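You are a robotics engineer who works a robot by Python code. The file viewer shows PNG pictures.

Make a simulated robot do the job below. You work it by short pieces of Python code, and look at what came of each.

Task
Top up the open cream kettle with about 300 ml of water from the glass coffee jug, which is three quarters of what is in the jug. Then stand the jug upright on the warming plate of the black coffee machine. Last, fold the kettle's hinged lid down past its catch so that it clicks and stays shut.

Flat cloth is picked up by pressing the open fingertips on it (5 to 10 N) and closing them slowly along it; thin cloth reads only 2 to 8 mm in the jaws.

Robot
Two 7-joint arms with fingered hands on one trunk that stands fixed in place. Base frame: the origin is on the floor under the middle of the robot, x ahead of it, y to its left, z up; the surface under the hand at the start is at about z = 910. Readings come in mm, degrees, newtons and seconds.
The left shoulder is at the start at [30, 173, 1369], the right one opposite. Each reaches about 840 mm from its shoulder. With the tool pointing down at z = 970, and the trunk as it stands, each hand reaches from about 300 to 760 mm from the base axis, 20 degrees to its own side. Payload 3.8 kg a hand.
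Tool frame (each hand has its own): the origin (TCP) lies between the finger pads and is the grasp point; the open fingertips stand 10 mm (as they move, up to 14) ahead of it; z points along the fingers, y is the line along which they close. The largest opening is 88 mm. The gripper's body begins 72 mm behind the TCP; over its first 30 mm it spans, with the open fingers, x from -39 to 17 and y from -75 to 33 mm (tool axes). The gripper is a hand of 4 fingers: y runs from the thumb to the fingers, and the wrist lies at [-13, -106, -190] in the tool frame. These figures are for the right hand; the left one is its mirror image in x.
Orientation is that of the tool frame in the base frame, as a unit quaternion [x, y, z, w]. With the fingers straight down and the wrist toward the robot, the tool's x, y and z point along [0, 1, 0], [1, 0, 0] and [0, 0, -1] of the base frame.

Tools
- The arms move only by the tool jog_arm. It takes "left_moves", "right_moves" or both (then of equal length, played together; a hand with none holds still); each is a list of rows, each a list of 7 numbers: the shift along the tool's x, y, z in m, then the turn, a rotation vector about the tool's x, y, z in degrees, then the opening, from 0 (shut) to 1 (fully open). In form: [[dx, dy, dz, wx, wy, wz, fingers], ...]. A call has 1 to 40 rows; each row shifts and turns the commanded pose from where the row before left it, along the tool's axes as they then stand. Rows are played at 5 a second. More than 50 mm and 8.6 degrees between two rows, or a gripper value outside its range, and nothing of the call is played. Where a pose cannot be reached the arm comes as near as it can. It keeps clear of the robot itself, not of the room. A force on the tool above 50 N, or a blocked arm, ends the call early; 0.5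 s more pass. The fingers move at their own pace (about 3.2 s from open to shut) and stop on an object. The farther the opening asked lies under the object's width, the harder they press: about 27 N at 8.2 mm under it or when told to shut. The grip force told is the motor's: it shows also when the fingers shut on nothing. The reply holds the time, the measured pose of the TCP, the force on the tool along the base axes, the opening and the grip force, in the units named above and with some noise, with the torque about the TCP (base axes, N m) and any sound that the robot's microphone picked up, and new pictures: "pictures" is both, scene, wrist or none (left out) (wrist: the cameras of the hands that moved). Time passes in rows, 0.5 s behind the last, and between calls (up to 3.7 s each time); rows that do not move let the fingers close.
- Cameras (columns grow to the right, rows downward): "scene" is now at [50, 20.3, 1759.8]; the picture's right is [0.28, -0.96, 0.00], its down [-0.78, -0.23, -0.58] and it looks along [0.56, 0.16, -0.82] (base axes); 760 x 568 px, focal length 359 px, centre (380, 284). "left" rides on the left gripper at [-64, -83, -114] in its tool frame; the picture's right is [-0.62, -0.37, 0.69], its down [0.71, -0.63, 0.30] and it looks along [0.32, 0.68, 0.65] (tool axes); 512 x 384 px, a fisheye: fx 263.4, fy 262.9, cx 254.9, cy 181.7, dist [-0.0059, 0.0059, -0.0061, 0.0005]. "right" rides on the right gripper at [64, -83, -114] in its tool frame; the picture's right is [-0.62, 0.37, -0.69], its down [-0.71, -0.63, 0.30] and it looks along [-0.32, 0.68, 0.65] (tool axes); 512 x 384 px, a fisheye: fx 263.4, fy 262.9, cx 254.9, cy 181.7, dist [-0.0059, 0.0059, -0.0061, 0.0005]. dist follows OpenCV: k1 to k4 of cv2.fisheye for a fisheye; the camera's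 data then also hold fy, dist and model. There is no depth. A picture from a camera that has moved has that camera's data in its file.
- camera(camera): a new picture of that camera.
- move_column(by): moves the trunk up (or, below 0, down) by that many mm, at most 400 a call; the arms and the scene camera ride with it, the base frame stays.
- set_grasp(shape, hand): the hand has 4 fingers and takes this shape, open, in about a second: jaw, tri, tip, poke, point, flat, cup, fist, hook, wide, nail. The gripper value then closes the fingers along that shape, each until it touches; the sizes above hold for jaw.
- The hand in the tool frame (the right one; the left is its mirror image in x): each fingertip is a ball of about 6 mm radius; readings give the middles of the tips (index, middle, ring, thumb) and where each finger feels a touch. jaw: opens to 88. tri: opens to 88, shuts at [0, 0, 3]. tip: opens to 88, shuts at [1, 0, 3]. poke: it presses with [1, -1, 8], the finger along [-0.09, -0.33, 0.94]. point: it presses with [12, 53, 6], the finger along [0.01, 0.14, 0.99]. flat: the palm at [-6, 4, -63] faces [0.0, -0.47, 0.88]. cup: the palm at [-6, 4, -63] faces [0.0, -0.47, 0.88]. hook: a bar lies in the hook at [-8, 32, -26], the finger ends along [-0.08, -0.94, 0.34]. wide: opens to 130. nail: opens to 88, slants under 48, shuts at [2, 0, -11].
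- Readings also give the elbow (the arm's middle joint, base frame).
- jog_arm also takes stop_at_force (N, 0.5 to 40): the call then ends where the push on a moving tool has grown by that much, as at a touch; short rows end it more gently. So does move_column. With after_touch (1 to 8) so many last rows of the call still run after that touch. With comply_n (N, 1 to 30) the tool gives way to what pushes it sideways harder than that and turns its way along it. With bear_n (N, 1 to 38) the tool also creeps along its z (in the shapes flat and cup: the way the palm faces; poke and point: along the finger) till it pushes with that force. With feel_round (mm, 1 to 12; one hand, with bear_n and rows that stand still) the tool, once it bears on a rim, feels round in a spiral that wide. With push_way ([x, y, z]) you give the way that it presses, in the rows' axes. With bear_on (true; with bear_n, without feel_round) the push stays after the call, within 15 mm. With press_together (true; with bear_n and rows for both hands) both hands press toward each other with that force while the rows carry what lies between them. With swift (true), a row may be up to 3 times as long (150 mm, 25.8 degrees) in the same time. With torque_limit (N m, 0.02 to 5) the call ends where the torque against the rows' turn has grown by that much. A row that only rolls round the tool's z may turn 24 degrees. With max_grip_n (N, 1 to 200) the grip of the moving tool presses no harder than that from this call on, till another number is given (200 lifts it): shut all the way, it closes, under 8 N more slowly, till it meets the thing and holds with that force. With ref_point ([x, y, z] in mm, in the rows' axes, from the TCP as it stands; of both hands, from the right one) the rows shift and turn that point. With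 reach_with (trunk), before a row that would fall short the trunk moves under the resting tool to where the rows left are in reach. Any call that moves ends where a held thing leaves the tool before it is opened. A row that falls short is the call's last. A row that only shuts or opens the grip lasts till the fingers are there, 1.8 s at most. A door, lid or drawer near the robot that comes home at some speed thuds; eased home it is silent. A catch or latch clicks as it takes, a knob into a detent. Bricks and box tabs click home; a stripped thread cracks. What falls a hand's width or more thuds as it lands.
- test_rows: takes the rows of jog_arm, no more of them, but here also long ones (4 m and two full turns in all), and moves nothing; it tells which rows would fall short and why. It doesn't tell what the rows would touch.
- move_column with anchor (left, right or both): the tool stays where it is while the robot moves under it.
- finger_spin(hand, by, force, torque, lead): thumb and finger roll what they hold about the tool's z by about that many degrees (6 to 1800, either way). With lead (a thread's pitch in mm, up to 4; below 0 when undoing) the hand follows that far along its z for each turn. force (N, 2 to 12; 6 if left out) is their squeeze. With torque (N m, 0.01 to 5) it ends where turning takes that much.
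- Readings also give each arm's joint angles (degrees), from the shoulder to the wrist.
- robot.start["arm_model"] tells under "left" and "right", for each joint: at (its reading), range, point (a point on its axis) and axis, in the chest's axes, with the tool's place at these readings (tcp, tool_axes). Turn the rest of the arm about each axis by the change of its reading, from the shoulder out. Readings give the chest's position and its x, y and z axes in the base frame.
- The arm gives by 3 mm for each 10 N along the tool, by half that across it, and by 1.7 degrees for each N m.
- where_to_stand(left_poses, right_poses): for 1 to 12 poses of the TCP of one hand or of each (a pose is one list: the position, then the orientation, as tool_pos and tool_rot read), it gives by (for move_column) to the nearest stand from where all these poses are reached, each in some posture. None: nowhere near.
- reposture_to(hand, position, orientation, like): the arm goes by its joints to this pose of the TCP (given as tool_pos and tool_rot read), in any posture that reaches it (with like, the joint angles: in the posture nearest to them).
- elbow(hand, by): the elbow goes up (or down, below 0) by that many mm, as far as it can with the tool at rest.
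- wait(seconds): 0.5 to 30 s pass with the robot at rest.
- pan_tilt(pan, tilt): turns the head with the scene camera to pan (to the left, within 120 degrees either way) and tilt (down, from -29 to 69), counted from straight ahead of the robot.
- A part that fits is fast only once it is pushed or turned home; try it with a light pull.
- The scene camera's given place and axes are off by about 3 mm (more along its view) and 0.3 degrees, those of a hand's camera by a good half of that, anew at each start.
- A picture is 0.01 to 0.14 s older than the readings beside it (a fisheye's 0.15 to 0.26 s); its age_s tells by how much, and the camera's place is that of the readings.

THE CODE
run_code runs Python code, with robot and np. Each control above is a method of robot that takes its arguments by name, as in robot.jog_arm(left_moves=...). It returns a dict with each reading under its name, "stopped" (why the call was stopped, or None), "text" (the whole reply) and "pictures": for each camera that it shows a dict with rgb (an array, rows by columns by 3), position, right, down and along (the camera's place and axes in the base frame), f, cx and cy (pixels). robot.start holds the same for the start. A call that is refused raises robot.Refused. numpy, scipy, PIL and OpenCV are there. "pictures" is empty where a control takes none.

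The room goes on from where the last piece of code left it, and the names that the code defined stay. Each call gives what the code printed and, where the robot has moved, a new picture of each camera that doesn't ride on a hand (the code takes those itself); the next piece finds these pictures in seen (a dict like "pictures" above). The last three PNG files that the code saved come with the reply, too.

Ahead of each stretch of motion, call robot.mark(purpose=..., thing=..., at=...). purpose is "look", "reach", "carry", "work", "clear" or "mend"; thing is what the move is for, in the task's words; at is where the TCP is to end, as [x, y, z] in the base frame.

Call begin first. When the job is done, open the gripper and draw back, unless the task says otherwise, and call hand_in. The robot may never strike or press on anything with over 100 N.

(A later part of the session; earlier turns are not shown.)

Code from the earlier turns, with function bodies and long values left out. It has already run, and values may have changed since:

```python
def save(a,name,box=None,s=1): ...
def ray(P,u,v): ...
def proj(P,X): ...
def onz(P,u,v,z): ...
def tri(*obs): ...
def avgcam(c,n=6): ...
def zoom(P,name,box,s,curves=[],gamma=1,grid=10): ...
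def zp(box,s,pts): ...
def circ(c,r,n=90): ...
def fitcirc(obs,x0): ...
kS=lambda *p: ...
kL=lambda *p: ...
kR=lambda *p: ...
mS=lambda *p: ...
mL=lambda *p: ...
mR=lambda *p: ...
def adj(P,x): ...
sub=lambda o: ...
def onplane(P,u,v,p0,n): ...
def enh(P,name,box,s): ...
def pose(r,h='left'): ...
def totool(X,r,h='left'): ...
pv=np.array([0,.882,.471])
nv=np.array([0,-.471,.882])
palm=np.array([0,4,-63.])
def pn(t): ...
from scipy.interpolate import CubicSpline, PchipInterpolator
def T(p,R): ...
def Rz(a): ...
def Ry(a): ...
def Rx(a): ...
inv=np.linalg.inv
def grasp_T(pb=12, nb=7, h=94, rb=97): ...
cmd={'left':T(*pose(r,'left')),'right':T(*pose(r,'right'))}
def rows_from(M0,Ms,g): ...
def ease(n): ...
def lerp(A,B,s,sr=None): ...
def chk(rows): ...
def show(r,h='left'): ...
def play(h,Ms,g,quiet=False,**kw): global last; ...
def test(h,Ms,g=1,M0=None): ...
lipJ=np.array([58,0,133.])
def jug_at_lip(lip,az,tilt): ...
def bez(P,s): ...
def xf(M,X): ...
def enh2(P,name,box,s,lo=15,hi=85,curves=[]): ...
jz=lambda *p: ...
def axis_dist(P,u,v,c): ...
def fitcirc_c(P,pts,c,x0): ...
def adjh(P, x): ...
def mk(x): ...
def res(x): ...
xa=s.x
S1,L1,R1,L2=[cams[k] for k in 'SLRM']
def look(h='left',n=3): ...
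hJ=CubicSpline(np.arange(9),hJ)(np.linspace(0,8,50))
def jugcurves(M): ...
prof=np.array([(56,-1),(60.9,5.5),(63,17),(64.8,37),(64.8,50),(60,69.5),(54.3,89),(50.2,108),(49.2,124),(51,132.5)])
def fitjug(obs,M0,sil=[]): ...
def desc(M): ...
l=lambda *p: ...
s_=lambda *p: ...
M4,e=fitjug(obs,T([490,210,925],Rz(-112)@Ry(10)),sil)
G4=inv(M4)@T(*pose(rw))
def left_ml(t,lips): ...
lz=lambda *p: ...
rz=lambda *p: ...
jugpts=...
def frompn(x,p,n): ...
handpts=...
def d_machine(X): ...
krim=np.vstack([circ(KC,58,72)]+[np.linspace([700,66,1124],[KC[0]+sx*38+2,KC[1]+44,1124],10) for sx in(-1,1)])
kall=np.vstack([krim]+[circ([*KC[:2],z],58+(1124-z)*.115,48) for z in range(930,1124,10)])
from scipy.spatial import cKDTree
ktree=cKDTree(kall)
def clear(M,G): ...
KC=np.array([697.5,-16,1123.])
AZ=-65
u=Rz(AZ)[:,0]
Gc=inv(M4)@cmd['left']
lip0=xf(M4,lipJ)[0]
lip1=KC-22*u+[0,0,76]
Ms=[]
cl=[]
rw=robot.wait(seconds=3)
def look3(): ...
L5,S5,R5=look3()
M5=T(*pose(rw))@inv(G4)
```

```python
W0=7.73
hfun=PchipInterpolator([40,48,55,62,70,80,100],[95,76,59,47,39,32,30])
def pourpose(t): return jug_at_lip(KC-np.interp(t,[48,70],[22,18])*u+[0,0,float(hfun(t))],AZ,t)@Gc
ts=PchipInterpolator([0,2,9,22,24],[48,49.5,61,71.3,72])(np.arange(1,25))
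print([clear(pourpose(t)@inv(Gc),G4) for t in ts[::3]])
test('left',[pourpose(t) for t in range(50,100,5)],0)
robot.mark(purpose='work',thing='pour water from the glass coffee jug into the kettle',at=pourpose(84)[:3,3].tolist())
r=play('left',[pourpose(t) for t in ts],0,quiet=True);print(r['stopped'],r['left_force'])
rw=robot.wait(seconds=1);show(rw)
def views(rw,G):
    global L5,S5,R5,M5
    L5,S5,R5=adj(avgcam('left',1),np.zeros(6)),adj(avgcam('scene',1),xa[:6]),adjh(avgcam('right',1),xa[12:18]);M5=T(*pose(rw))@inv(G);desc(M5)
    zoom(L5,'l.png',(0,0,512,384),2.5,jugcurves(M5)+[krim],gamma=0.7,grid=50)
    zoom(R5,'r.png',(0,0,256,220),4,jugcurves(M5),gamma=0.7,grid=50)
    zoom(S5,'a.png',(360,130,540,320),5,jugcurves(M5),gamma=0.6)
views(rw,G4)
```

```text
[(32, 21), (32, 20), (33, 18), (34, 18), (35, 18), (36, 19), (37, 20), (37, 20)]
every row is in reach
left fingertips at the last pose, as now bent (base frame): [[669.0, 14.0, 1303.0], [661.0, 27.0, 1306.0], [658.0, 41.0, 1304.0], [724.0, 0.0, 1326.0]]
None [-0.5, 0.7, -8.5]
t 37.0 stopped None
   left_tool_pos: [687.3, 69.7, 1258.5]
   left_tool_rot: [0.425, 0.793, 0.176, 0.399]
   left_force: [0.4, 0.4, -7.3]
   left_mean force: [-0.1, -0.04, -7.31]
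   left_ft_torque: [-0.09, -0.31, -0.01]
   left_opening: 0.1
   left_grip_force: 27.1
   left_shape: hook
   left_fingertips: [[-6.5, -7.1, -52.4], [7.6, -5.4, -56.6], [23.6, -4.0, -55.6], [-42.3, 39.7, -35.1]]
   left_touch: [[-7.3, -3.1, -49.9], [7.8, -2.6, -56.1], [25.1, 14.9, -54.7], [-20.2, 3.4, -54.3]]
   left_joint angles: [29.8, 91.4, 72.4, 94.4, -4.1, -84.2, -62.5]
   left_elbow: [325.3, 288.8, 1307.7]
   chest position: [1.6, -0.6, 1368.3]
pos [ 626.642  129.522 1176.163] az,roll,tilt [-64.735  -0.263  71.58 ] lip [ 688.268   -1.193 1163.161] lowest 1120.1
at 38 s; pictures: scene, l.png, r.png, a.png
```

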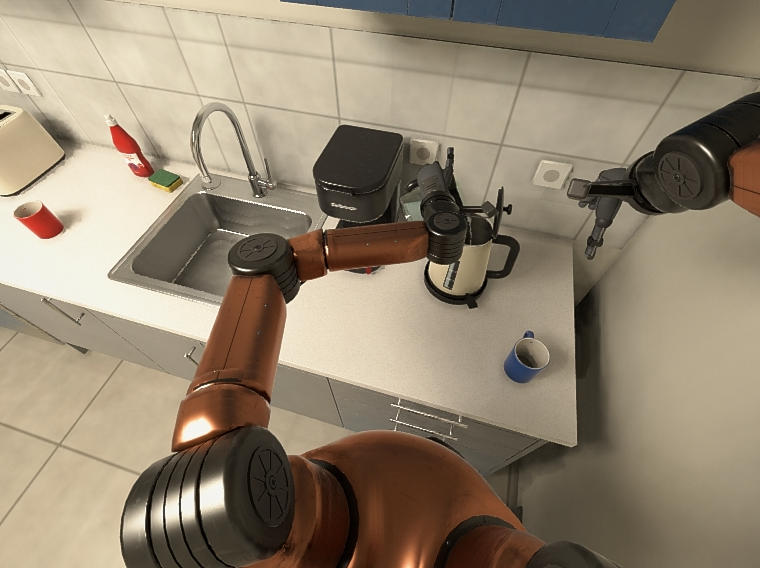

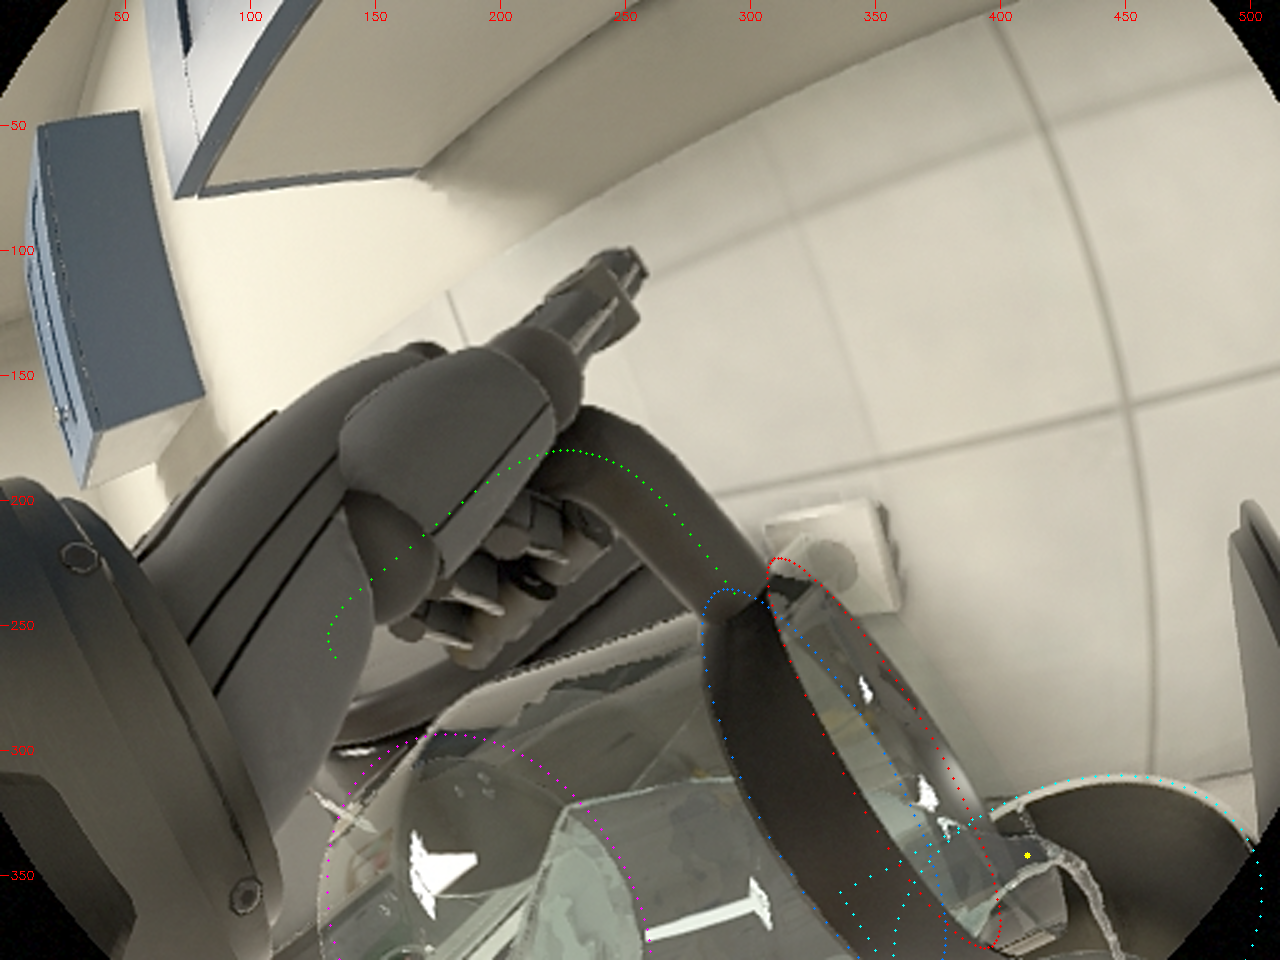

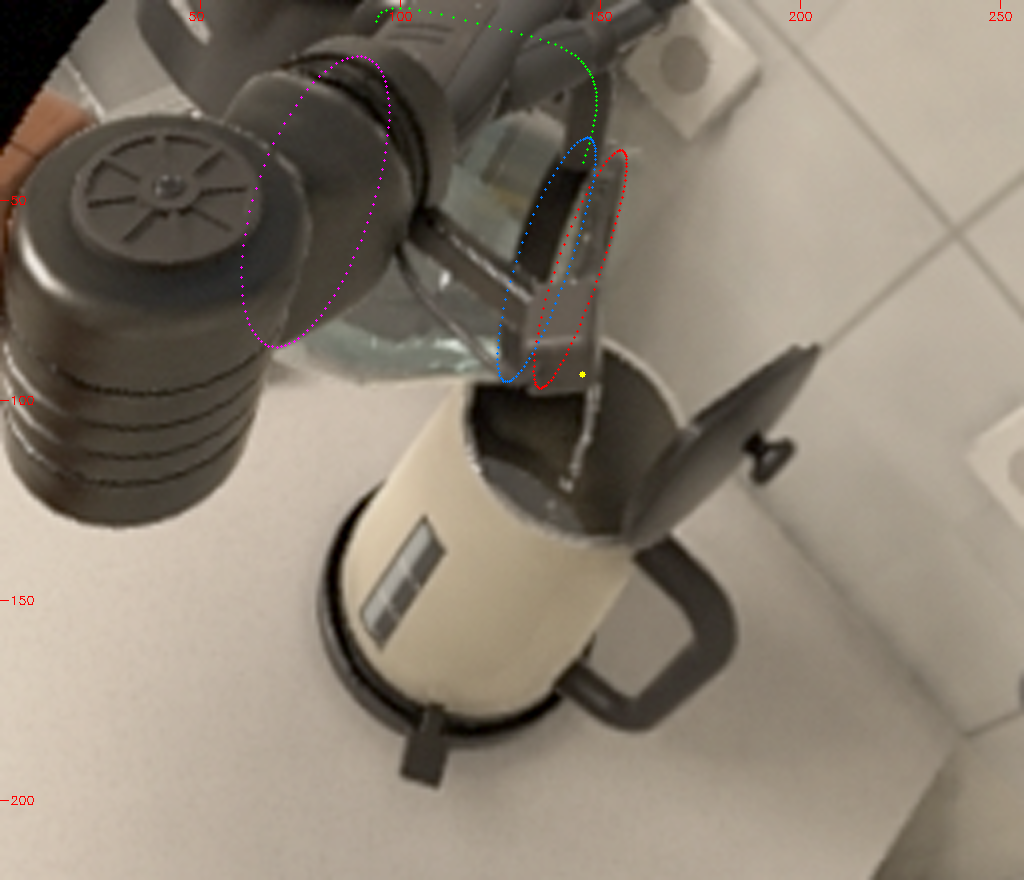

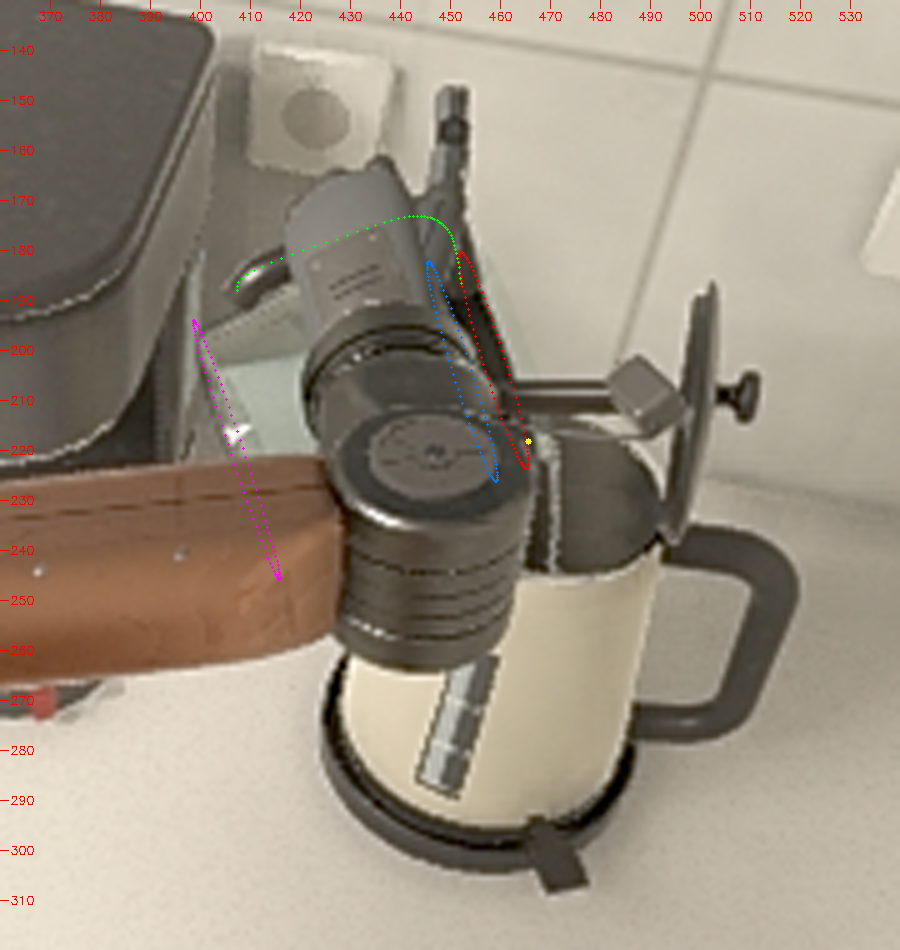

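```python
log=[(36.5,72,7.31)]
def weigh(t,sec=1):
    global rw
    rw=robot.wait(seconds=sec);w=-rw['left_mean force'][2];log.append((rw['t']-sec/2,t,w));print(round(rw['t']-sec/2,1),t,rw['left_mean force'],'poured',round((W0-w)/9.81e-3));return w
weigh(72)
r=play('left',[pourpose(t) for t in np.linspace(72,80,15)[1:]],0,quiet=True);print(r['t'],r['stopped'],r['left_force'])
for i in range(2):
    w=weigh(80)
    if w<5.1:
        r=play('left',[pourpose(80-14*s) for s in ease(6)],0,quiet=True);break
views(rw,G4)
```

```text
42.0 72 [0.34, -0.14, -7.12] poured 62
45.7 None [0.5, 0.5, -6.1]
46.3 80 [-0.08, 0.07, -6.52] poured 123
47.5 80 [-0.05, -0.07, -6.04] poured 172
pos [ 628.098  126.582 1192.057] az,roll,tilt [-64.562  -0.403  79.698] lip [ 688.55    -1.055 1158.778] lowest 1133.1
at 49 s; pictures: scene, l.png, r.png, a.png
```

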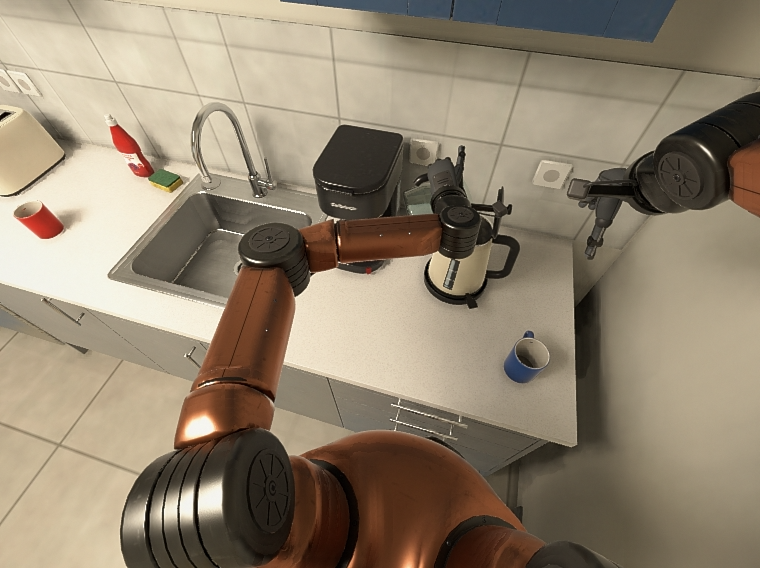

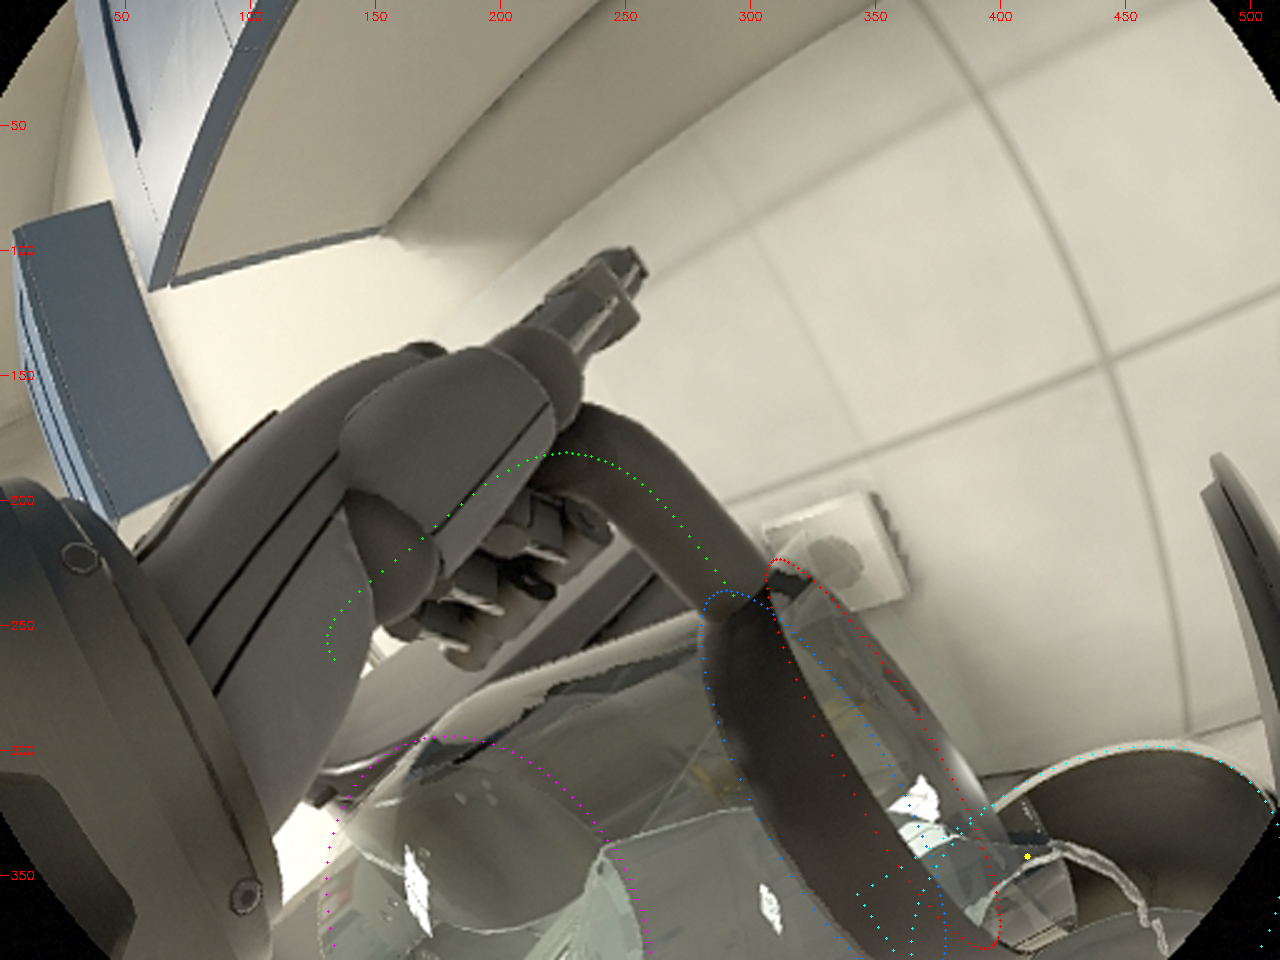

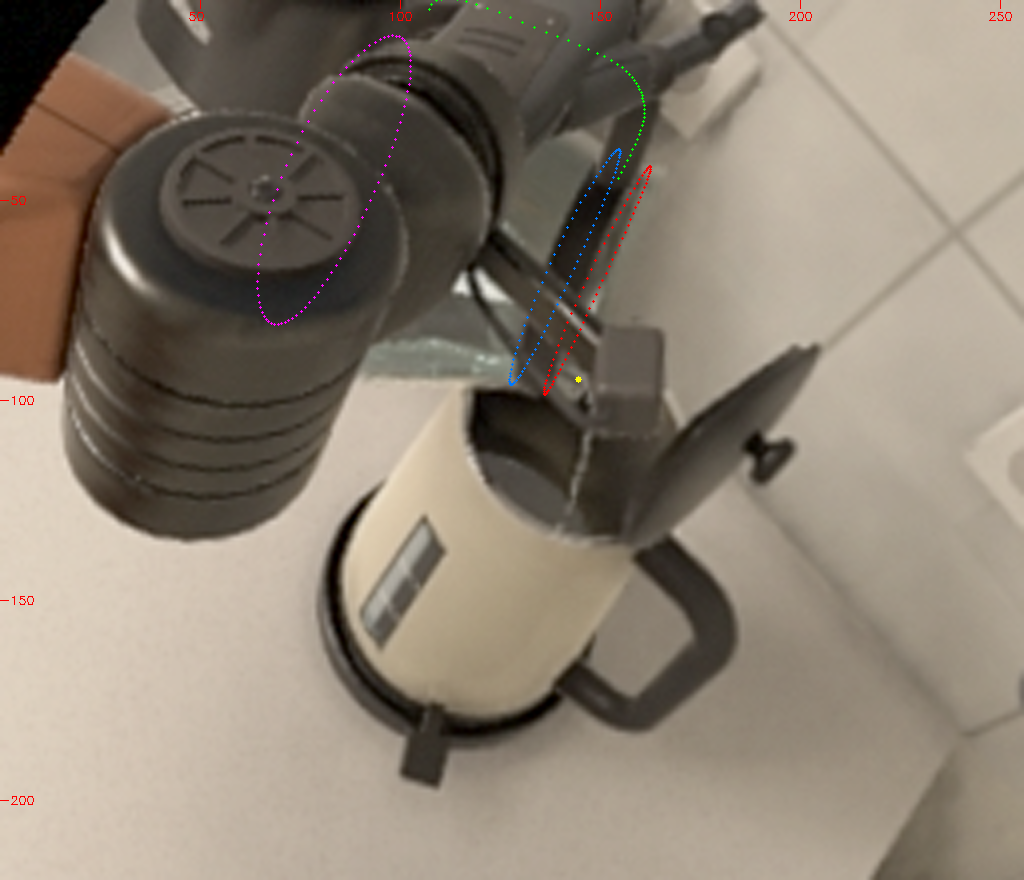

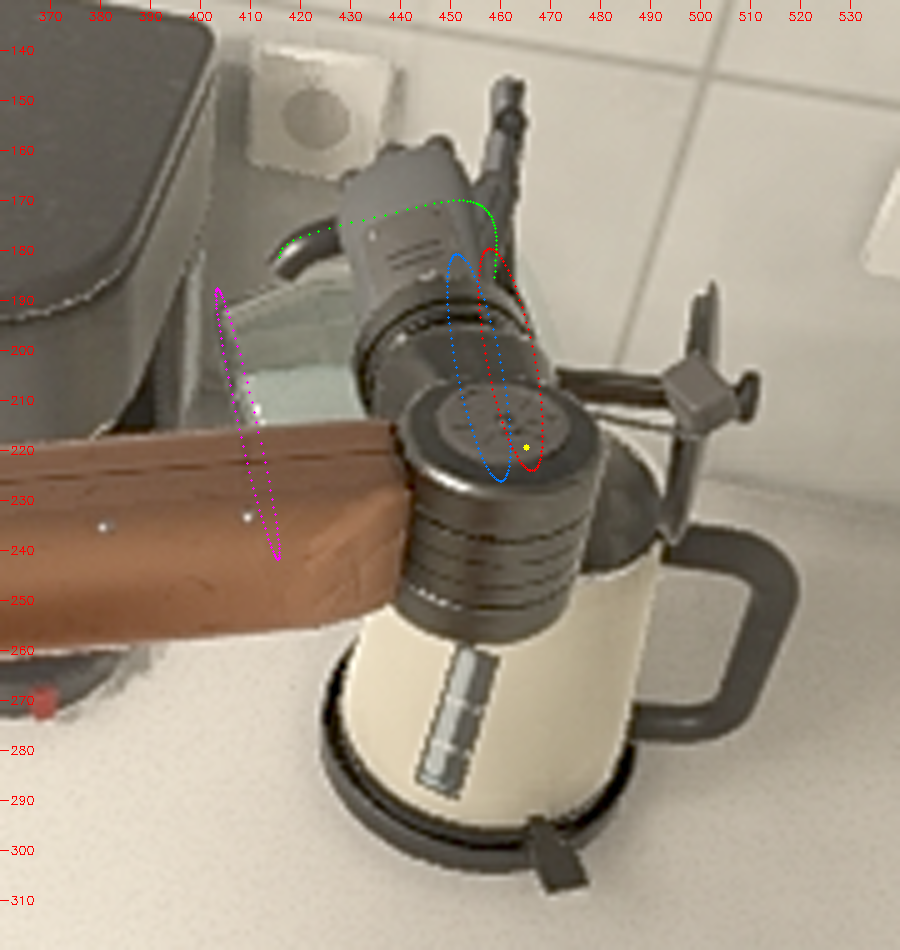

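```python
t=80.;ml=lambda w:(W0-w)/9.81e-3
w=weigh(t,1.5)
dt=float(np.clip((275-ml(w))/15,0,5.5));n=max(2,int(dt/.55))
r=play('left',[pourpose(x) for x in np.linspace(t,t+dt,n+1)[1:]],0,quiet=True);t+=dt;print(r['t'],r['stopped'])
for sec in (1.5,1.5,2):
    w=weigh(t,sec)
    if ml(w)>293:
        r=play('left',[pourpose(t-14*s) for s in ease(6)],0,quiet=True);t-=14;break
views(rw,G4)
```

```text
53.2 80.0 [-0.01, -0.14, -5.72] poured 205
56.1 None
57.0 84.67380224260958 [0.11, 0.11, -5.52] poured 225
58.5 84.67380224260958 [0.06, -0.25, -5.53] poured 224
60.4 84.67380224260958 [-0.1, 0.02, -5.36] poured 242
pos [ 629.366  123.199 1202.22 ] az,roll,tilt [-64.695  -0.28   84.247] lip [ 688.218   -1.782 1157.844] lowest 1141.2
at 62 s; pictures: scene, l.png, r.png, a.png
```

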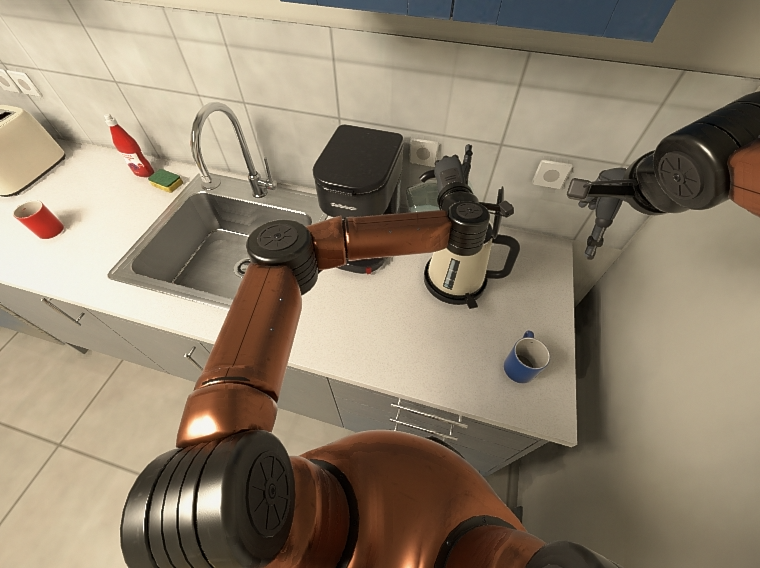

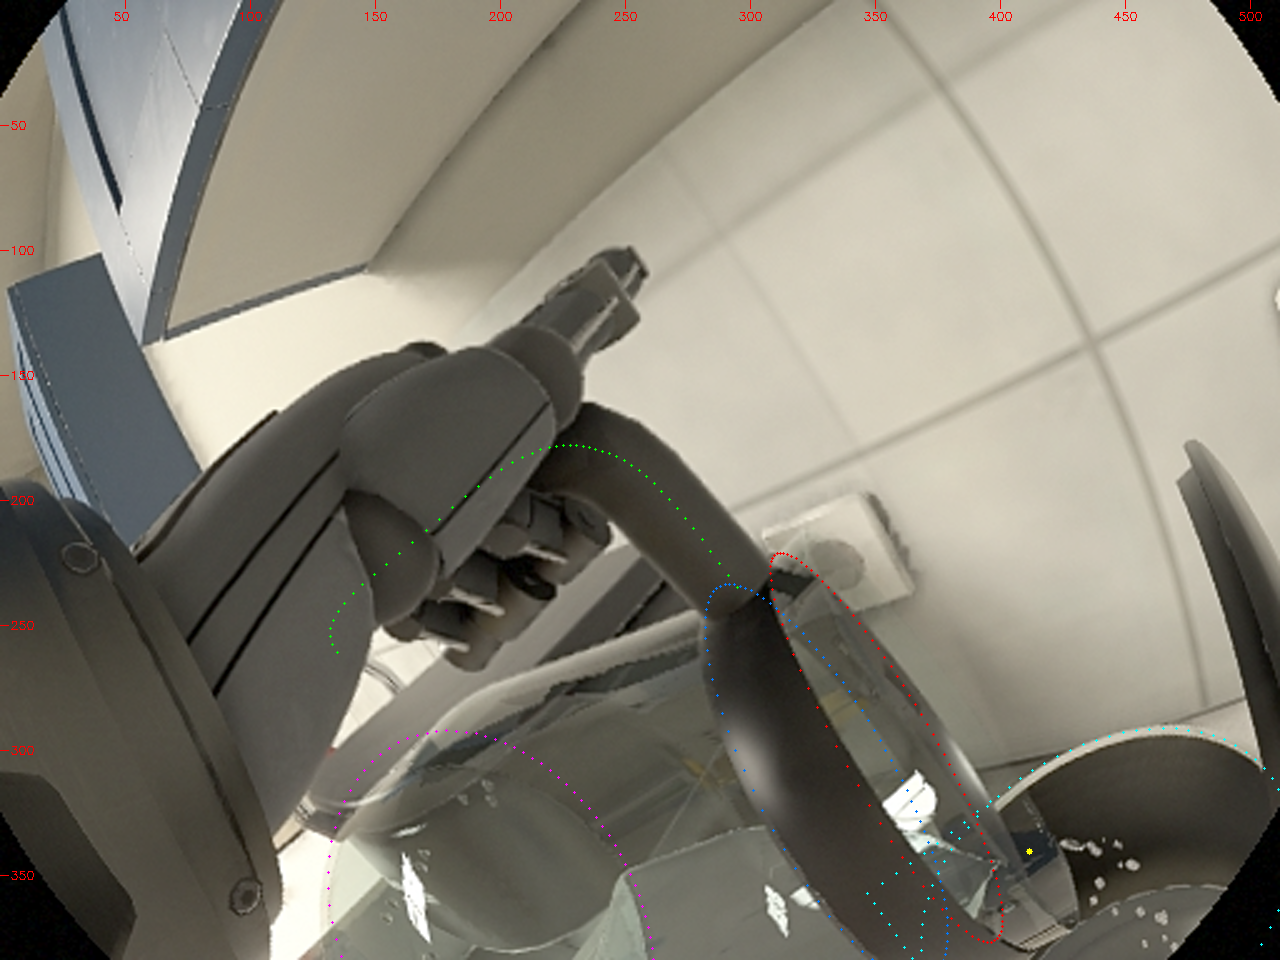

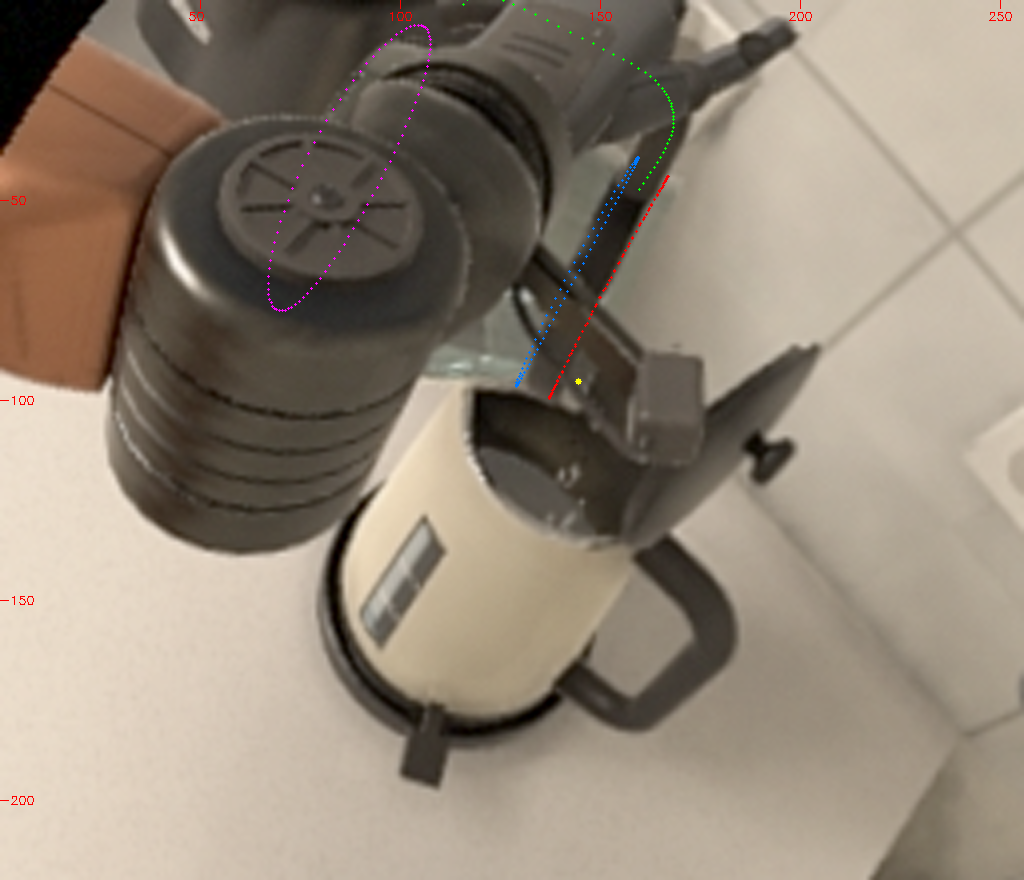

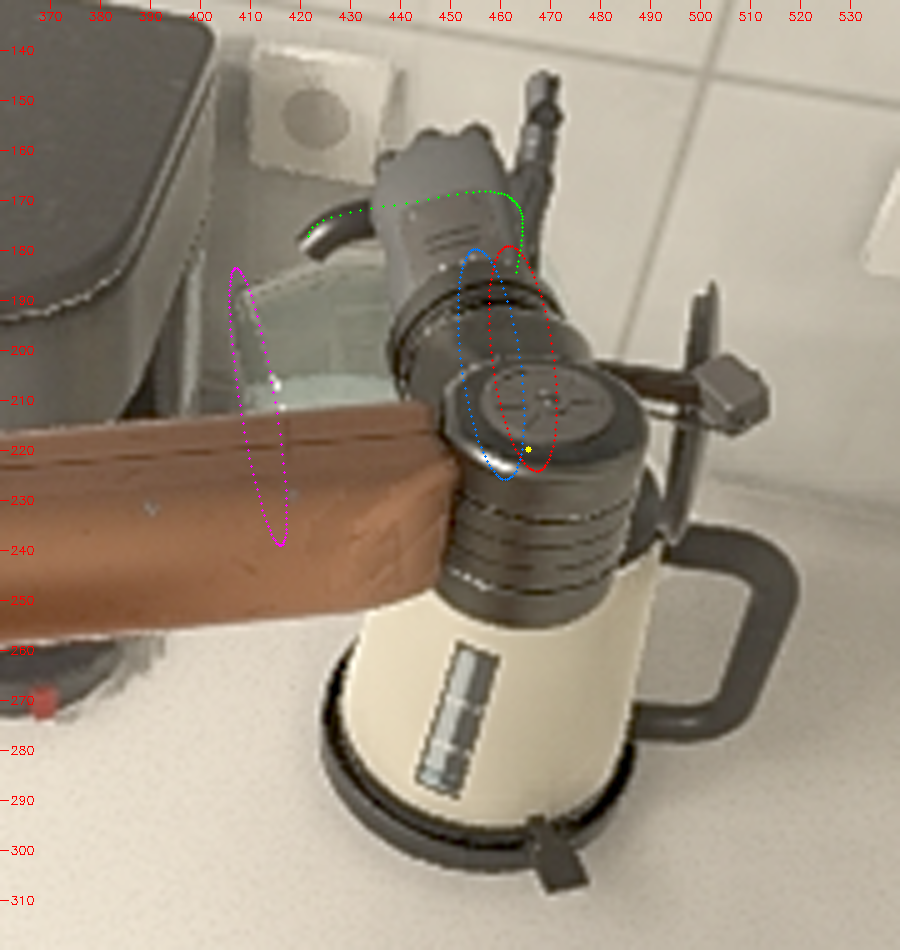

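```python
w=weigh(t,4)
dt=float(np.clip((296-ml(w))/13,0,4.5));n=max(2,int(dt/.55))
r=play('left',[pourpose(x) for x in np.linspace(t,t+dt,n+1)[1:]],0,quiet=True);t+=dt;print(r['t'],r['stopped'])
for sec in (1.5,1.5,5):
    w=weigh(t,sec)
    if ml(w)>312:
        r=play('left',[pourpose(t-14*s) for s in ease(6)],0,quiet=True);t-=14;break
views(rw,G4)
```

```text
67.9 84.67380224260958 [0.12, -0.01, -5.44] poured 233
72.0 None
72.8 89.17380224260958 [0.13, -0.09, -5.16] poured 262
74.5 89.17380224260958 [-0.14, -0.17, -5.07] poured 271
77.8 89.17380224260958 [-0.02, -0.05, -5.02] poured 276
pos [ 631.165  120.964 1212.096] az,roll,tilt [-64.605  -0.366  88.631] lip [ 688.465   -0.552 1157.291] lowest 1148.2
at 80 s; pictures: scene, l.png, r.png, a.png
```

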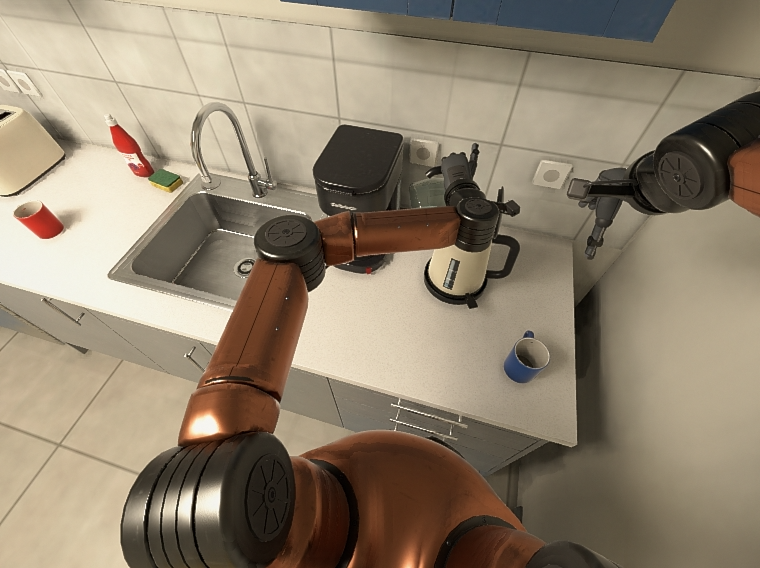

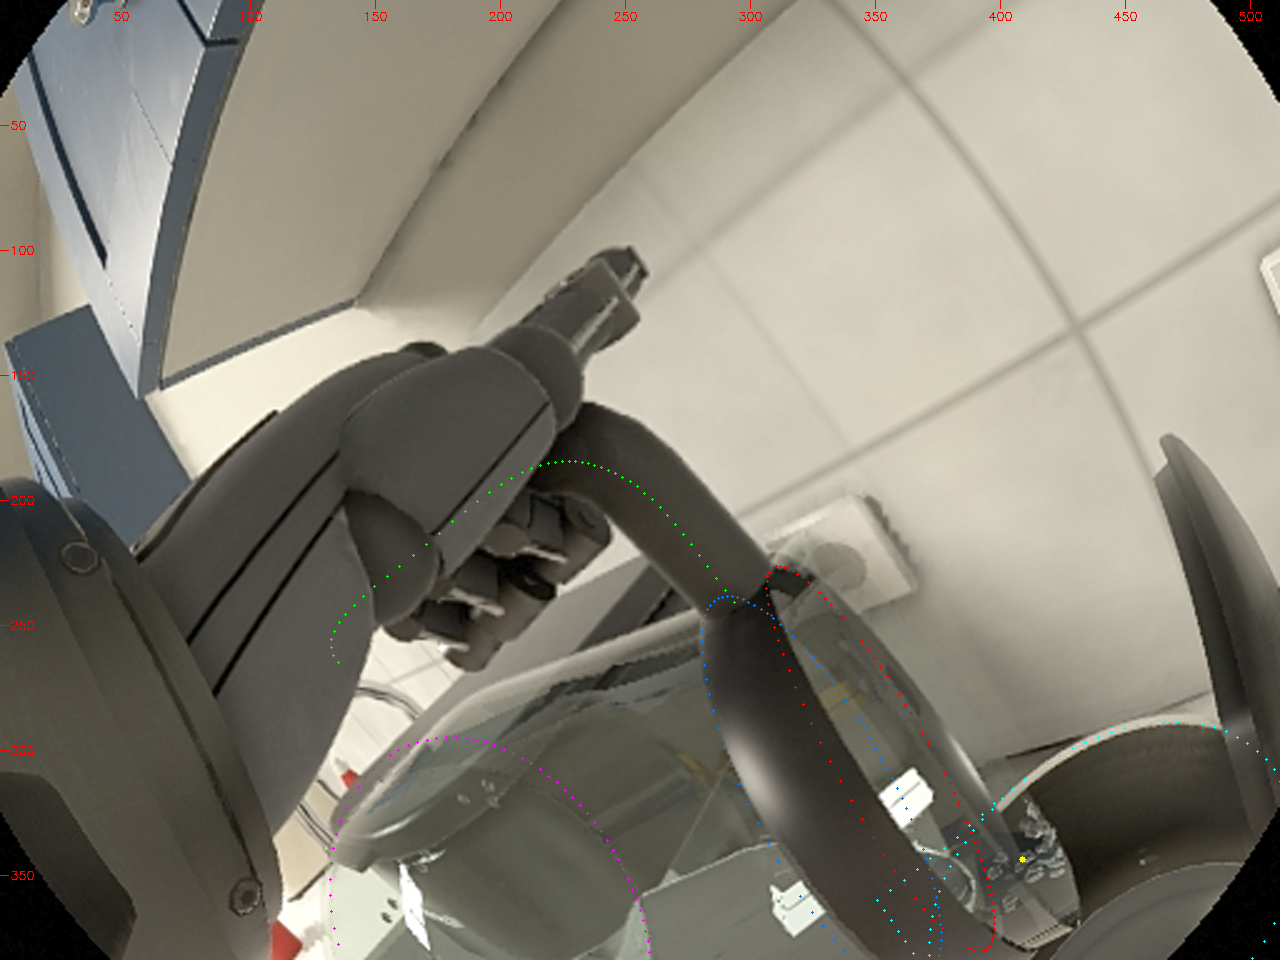

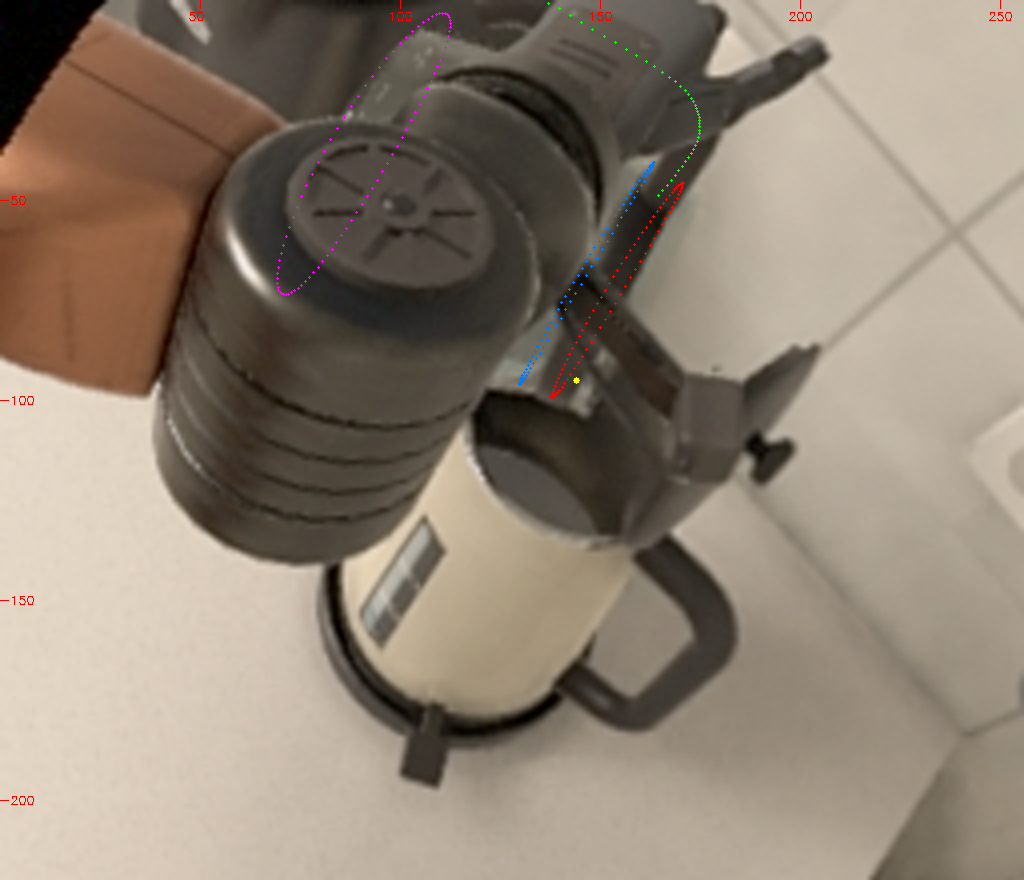

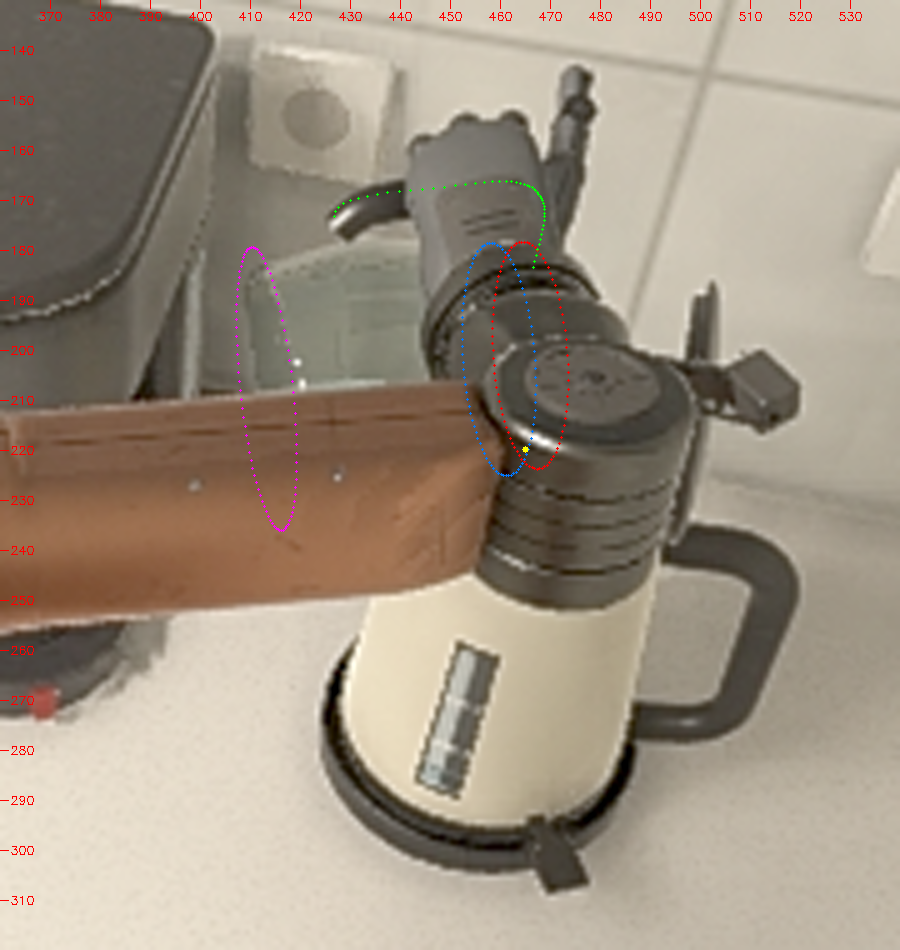

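```python
R6=adjh(avgcam('right',5),xa[12:18]);L6=adj(avgcam('left',5),np.zeros(6))
zoom(R1,'a.png',(110,95,165,145),16,gamma=0.5,grid=5);zoom(R6,'b.png',(110,95,165,145),16,gamma=0.5,grid=5)
zoom(L6,'l.png',(115,200,512,384),3.5,gamma=0.7,grid=20)
for p in [(1130,520),(1000,505),(930,562)]: print(axis_dist(L2,p[0]/2.5,p[1]/2.5,KC[:2]))
for p in jz((1290,205),(1220,295),(1150,380),(975,5),(880,90)): print(axis_dist(L2,*p,KC[:2]))
for p in kR((300,230),(240,310),(180,395),(600,570),(550,655)): print(axis_dist(R1,*p,KC[:2]))
w=weigh(t,4)
```

```text
(np.float64(12.9), np.float64(1131.1))
(np.float64(61.4), np.float64(1071.4))
(np.float64(67.8), np.float64(1008.4))
(np.float64(60.5), np.float64(1101.3))
(np.float64(65.6), np.float64(1064.3))
(np.float64(70.9), np.float64(1028.6))
(np.float64(69.0), np.float64(1066.3))
(np.float64(71.5), np.float64(1021.8))
(np.float64(62.9), np.float64(1106.6))
(np.float64(67.8), np.float64(1063.5))
(np.float64(73.4), np.float64(1012.1))
(np.float64(66.8), np.float64(1064.7))
(np.float64(74.2), np.float64(1015.8))
82.3 89.17380224260958 [0.02, 0.09, -4.95] poured 283
at 84 s; pictures: scene, a.png, b.png, l.png
```

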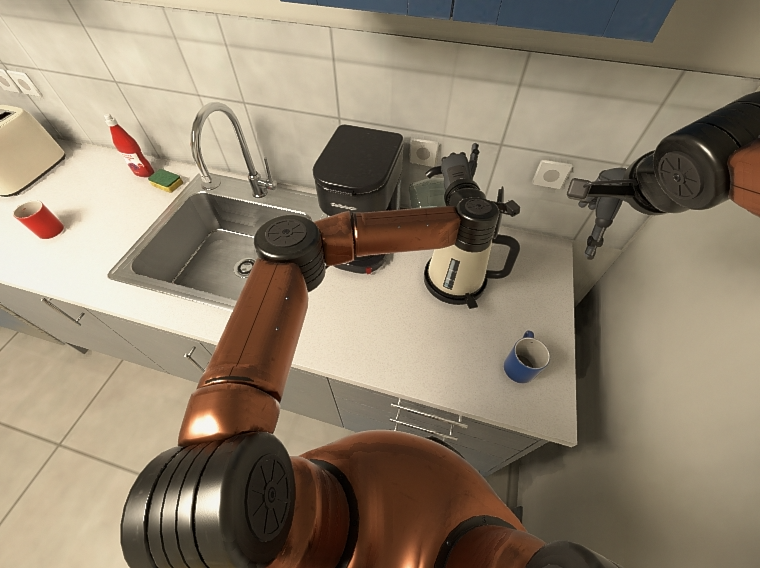

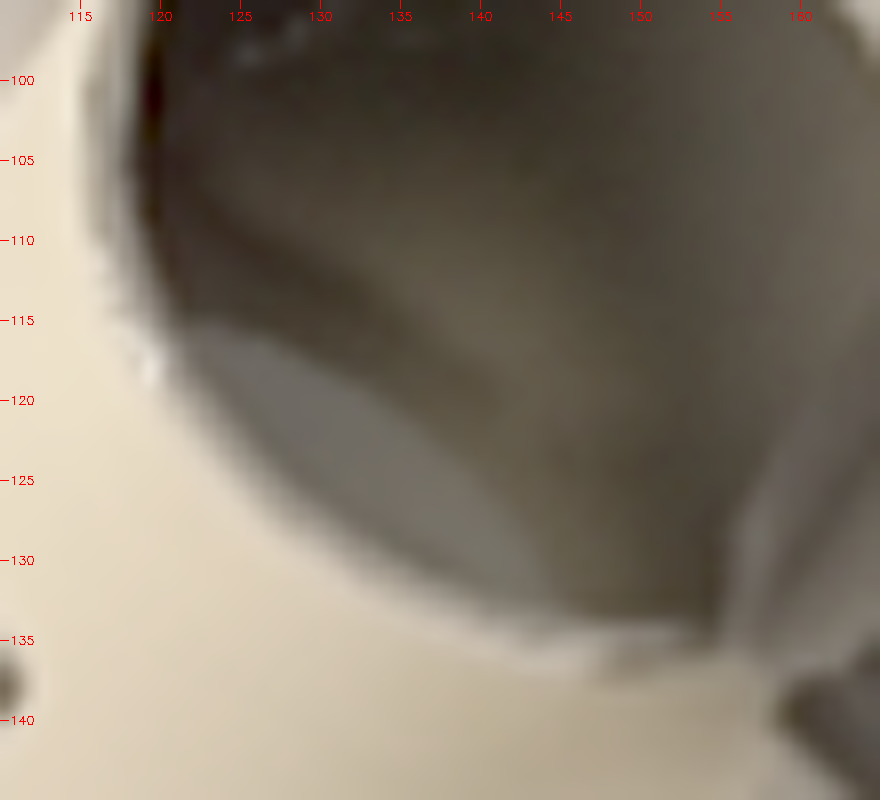

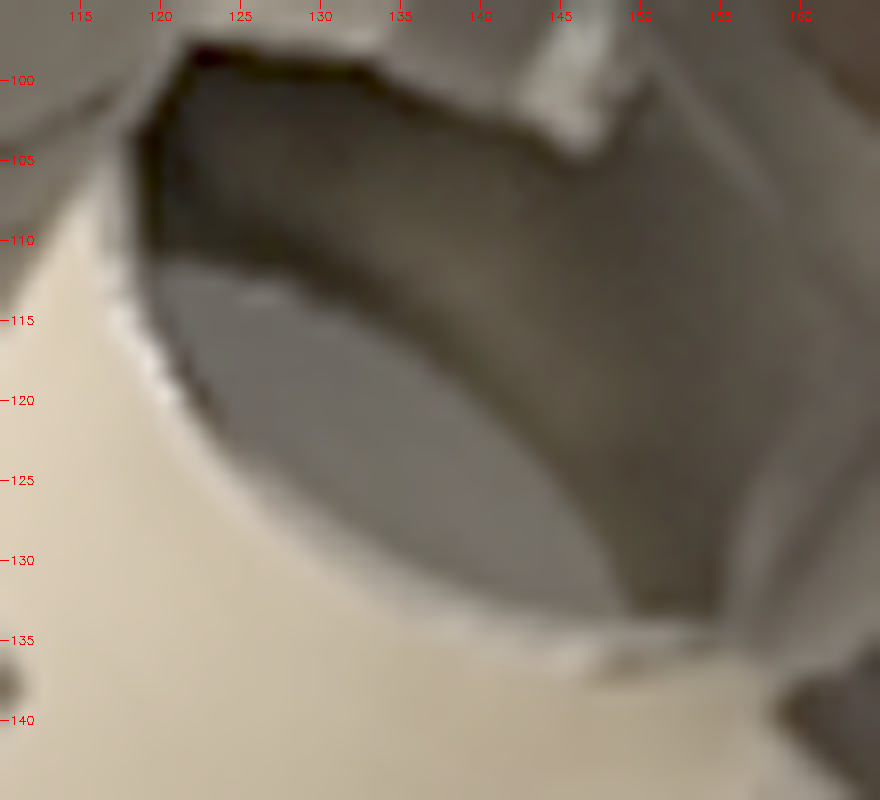

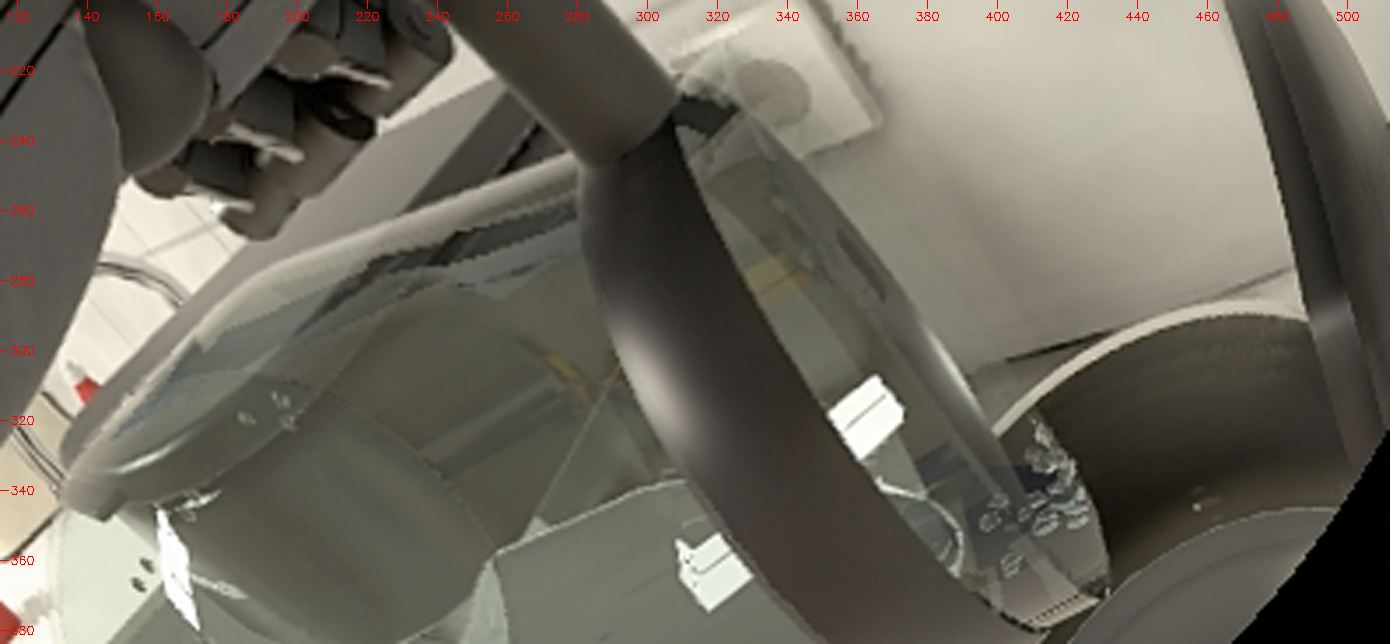

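```python
rk=lambda z:np.interp(z,[940,1014,1064,1105,1122],[78.5,73.7,67.2,60.5,57])-2.5
def level(P,p):
    zs=np.arange(1100,930,-.1);X=np.array([onz(P,*p,z) for z in zs[[0,-1]]]);X=np.linspace(X[0],X[1],len(zs))
    d=np.hypot(*(X[:,:2]-KC[:2]).T)-rk(zs);i=np.where(d<0)[0][-1];return zs[i]
z0=[level(R1,p) for p in zp((110,95),16,[(220,322),(300,352),(380,399),(450,456),(510,525),(550,597)])]
z1=[level(R1,p) for p in zp((110,95),16,[(170,260),(280,282),(380,327),(470,390),(545,470),(600,550),(628,600)])]
z2=[level(L6,p) for p in zp((115,200),3.5,[(1120,578),(1200,530),(1280,510),(1350,508)])]
print(np.round(z0,1),np.round(z1,1),np.round(z2,1))
zs=np.linspace(np.mean(z0),np.mean(z1),50);print(np.trapezoid(np.pi*rk(zs)**2,zs)/1000)
```

```text
[975.7 975.2 974.5 974.2 973.5 971.6] [991.3 991.5 991.3 991.4 991.1 991.8 993.1] [988.7 988.4 987.5 995.1]
295.18147067043003
at 84 s; pictures: none, as the robot has not moved
```

```python
r=play('left',[pourpose(x) for x in np.linspace(t,t+2,4)[1:]],0,quiet=True);t+=2;print(r['t'],r['stopped'])
for sec in (2,5): w=weigh(t,sec)
views(rw,G4)
```

```text
85.2 None
86.3 91.17380224260958 [0.01, 0.03, -4.9] poured 288
89.9 91.17380224260958 [-0.08, 0.06, -4.83] poured 296
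pos [ 631.752  118.368 1217.676] az,roll,tilt [-64.774  -0.088  90.617] lip [ 688.083   -1.416 1158.247] lowest 1152.3
at 93 s; pictures: scene, l.png, r.png, a.png
```

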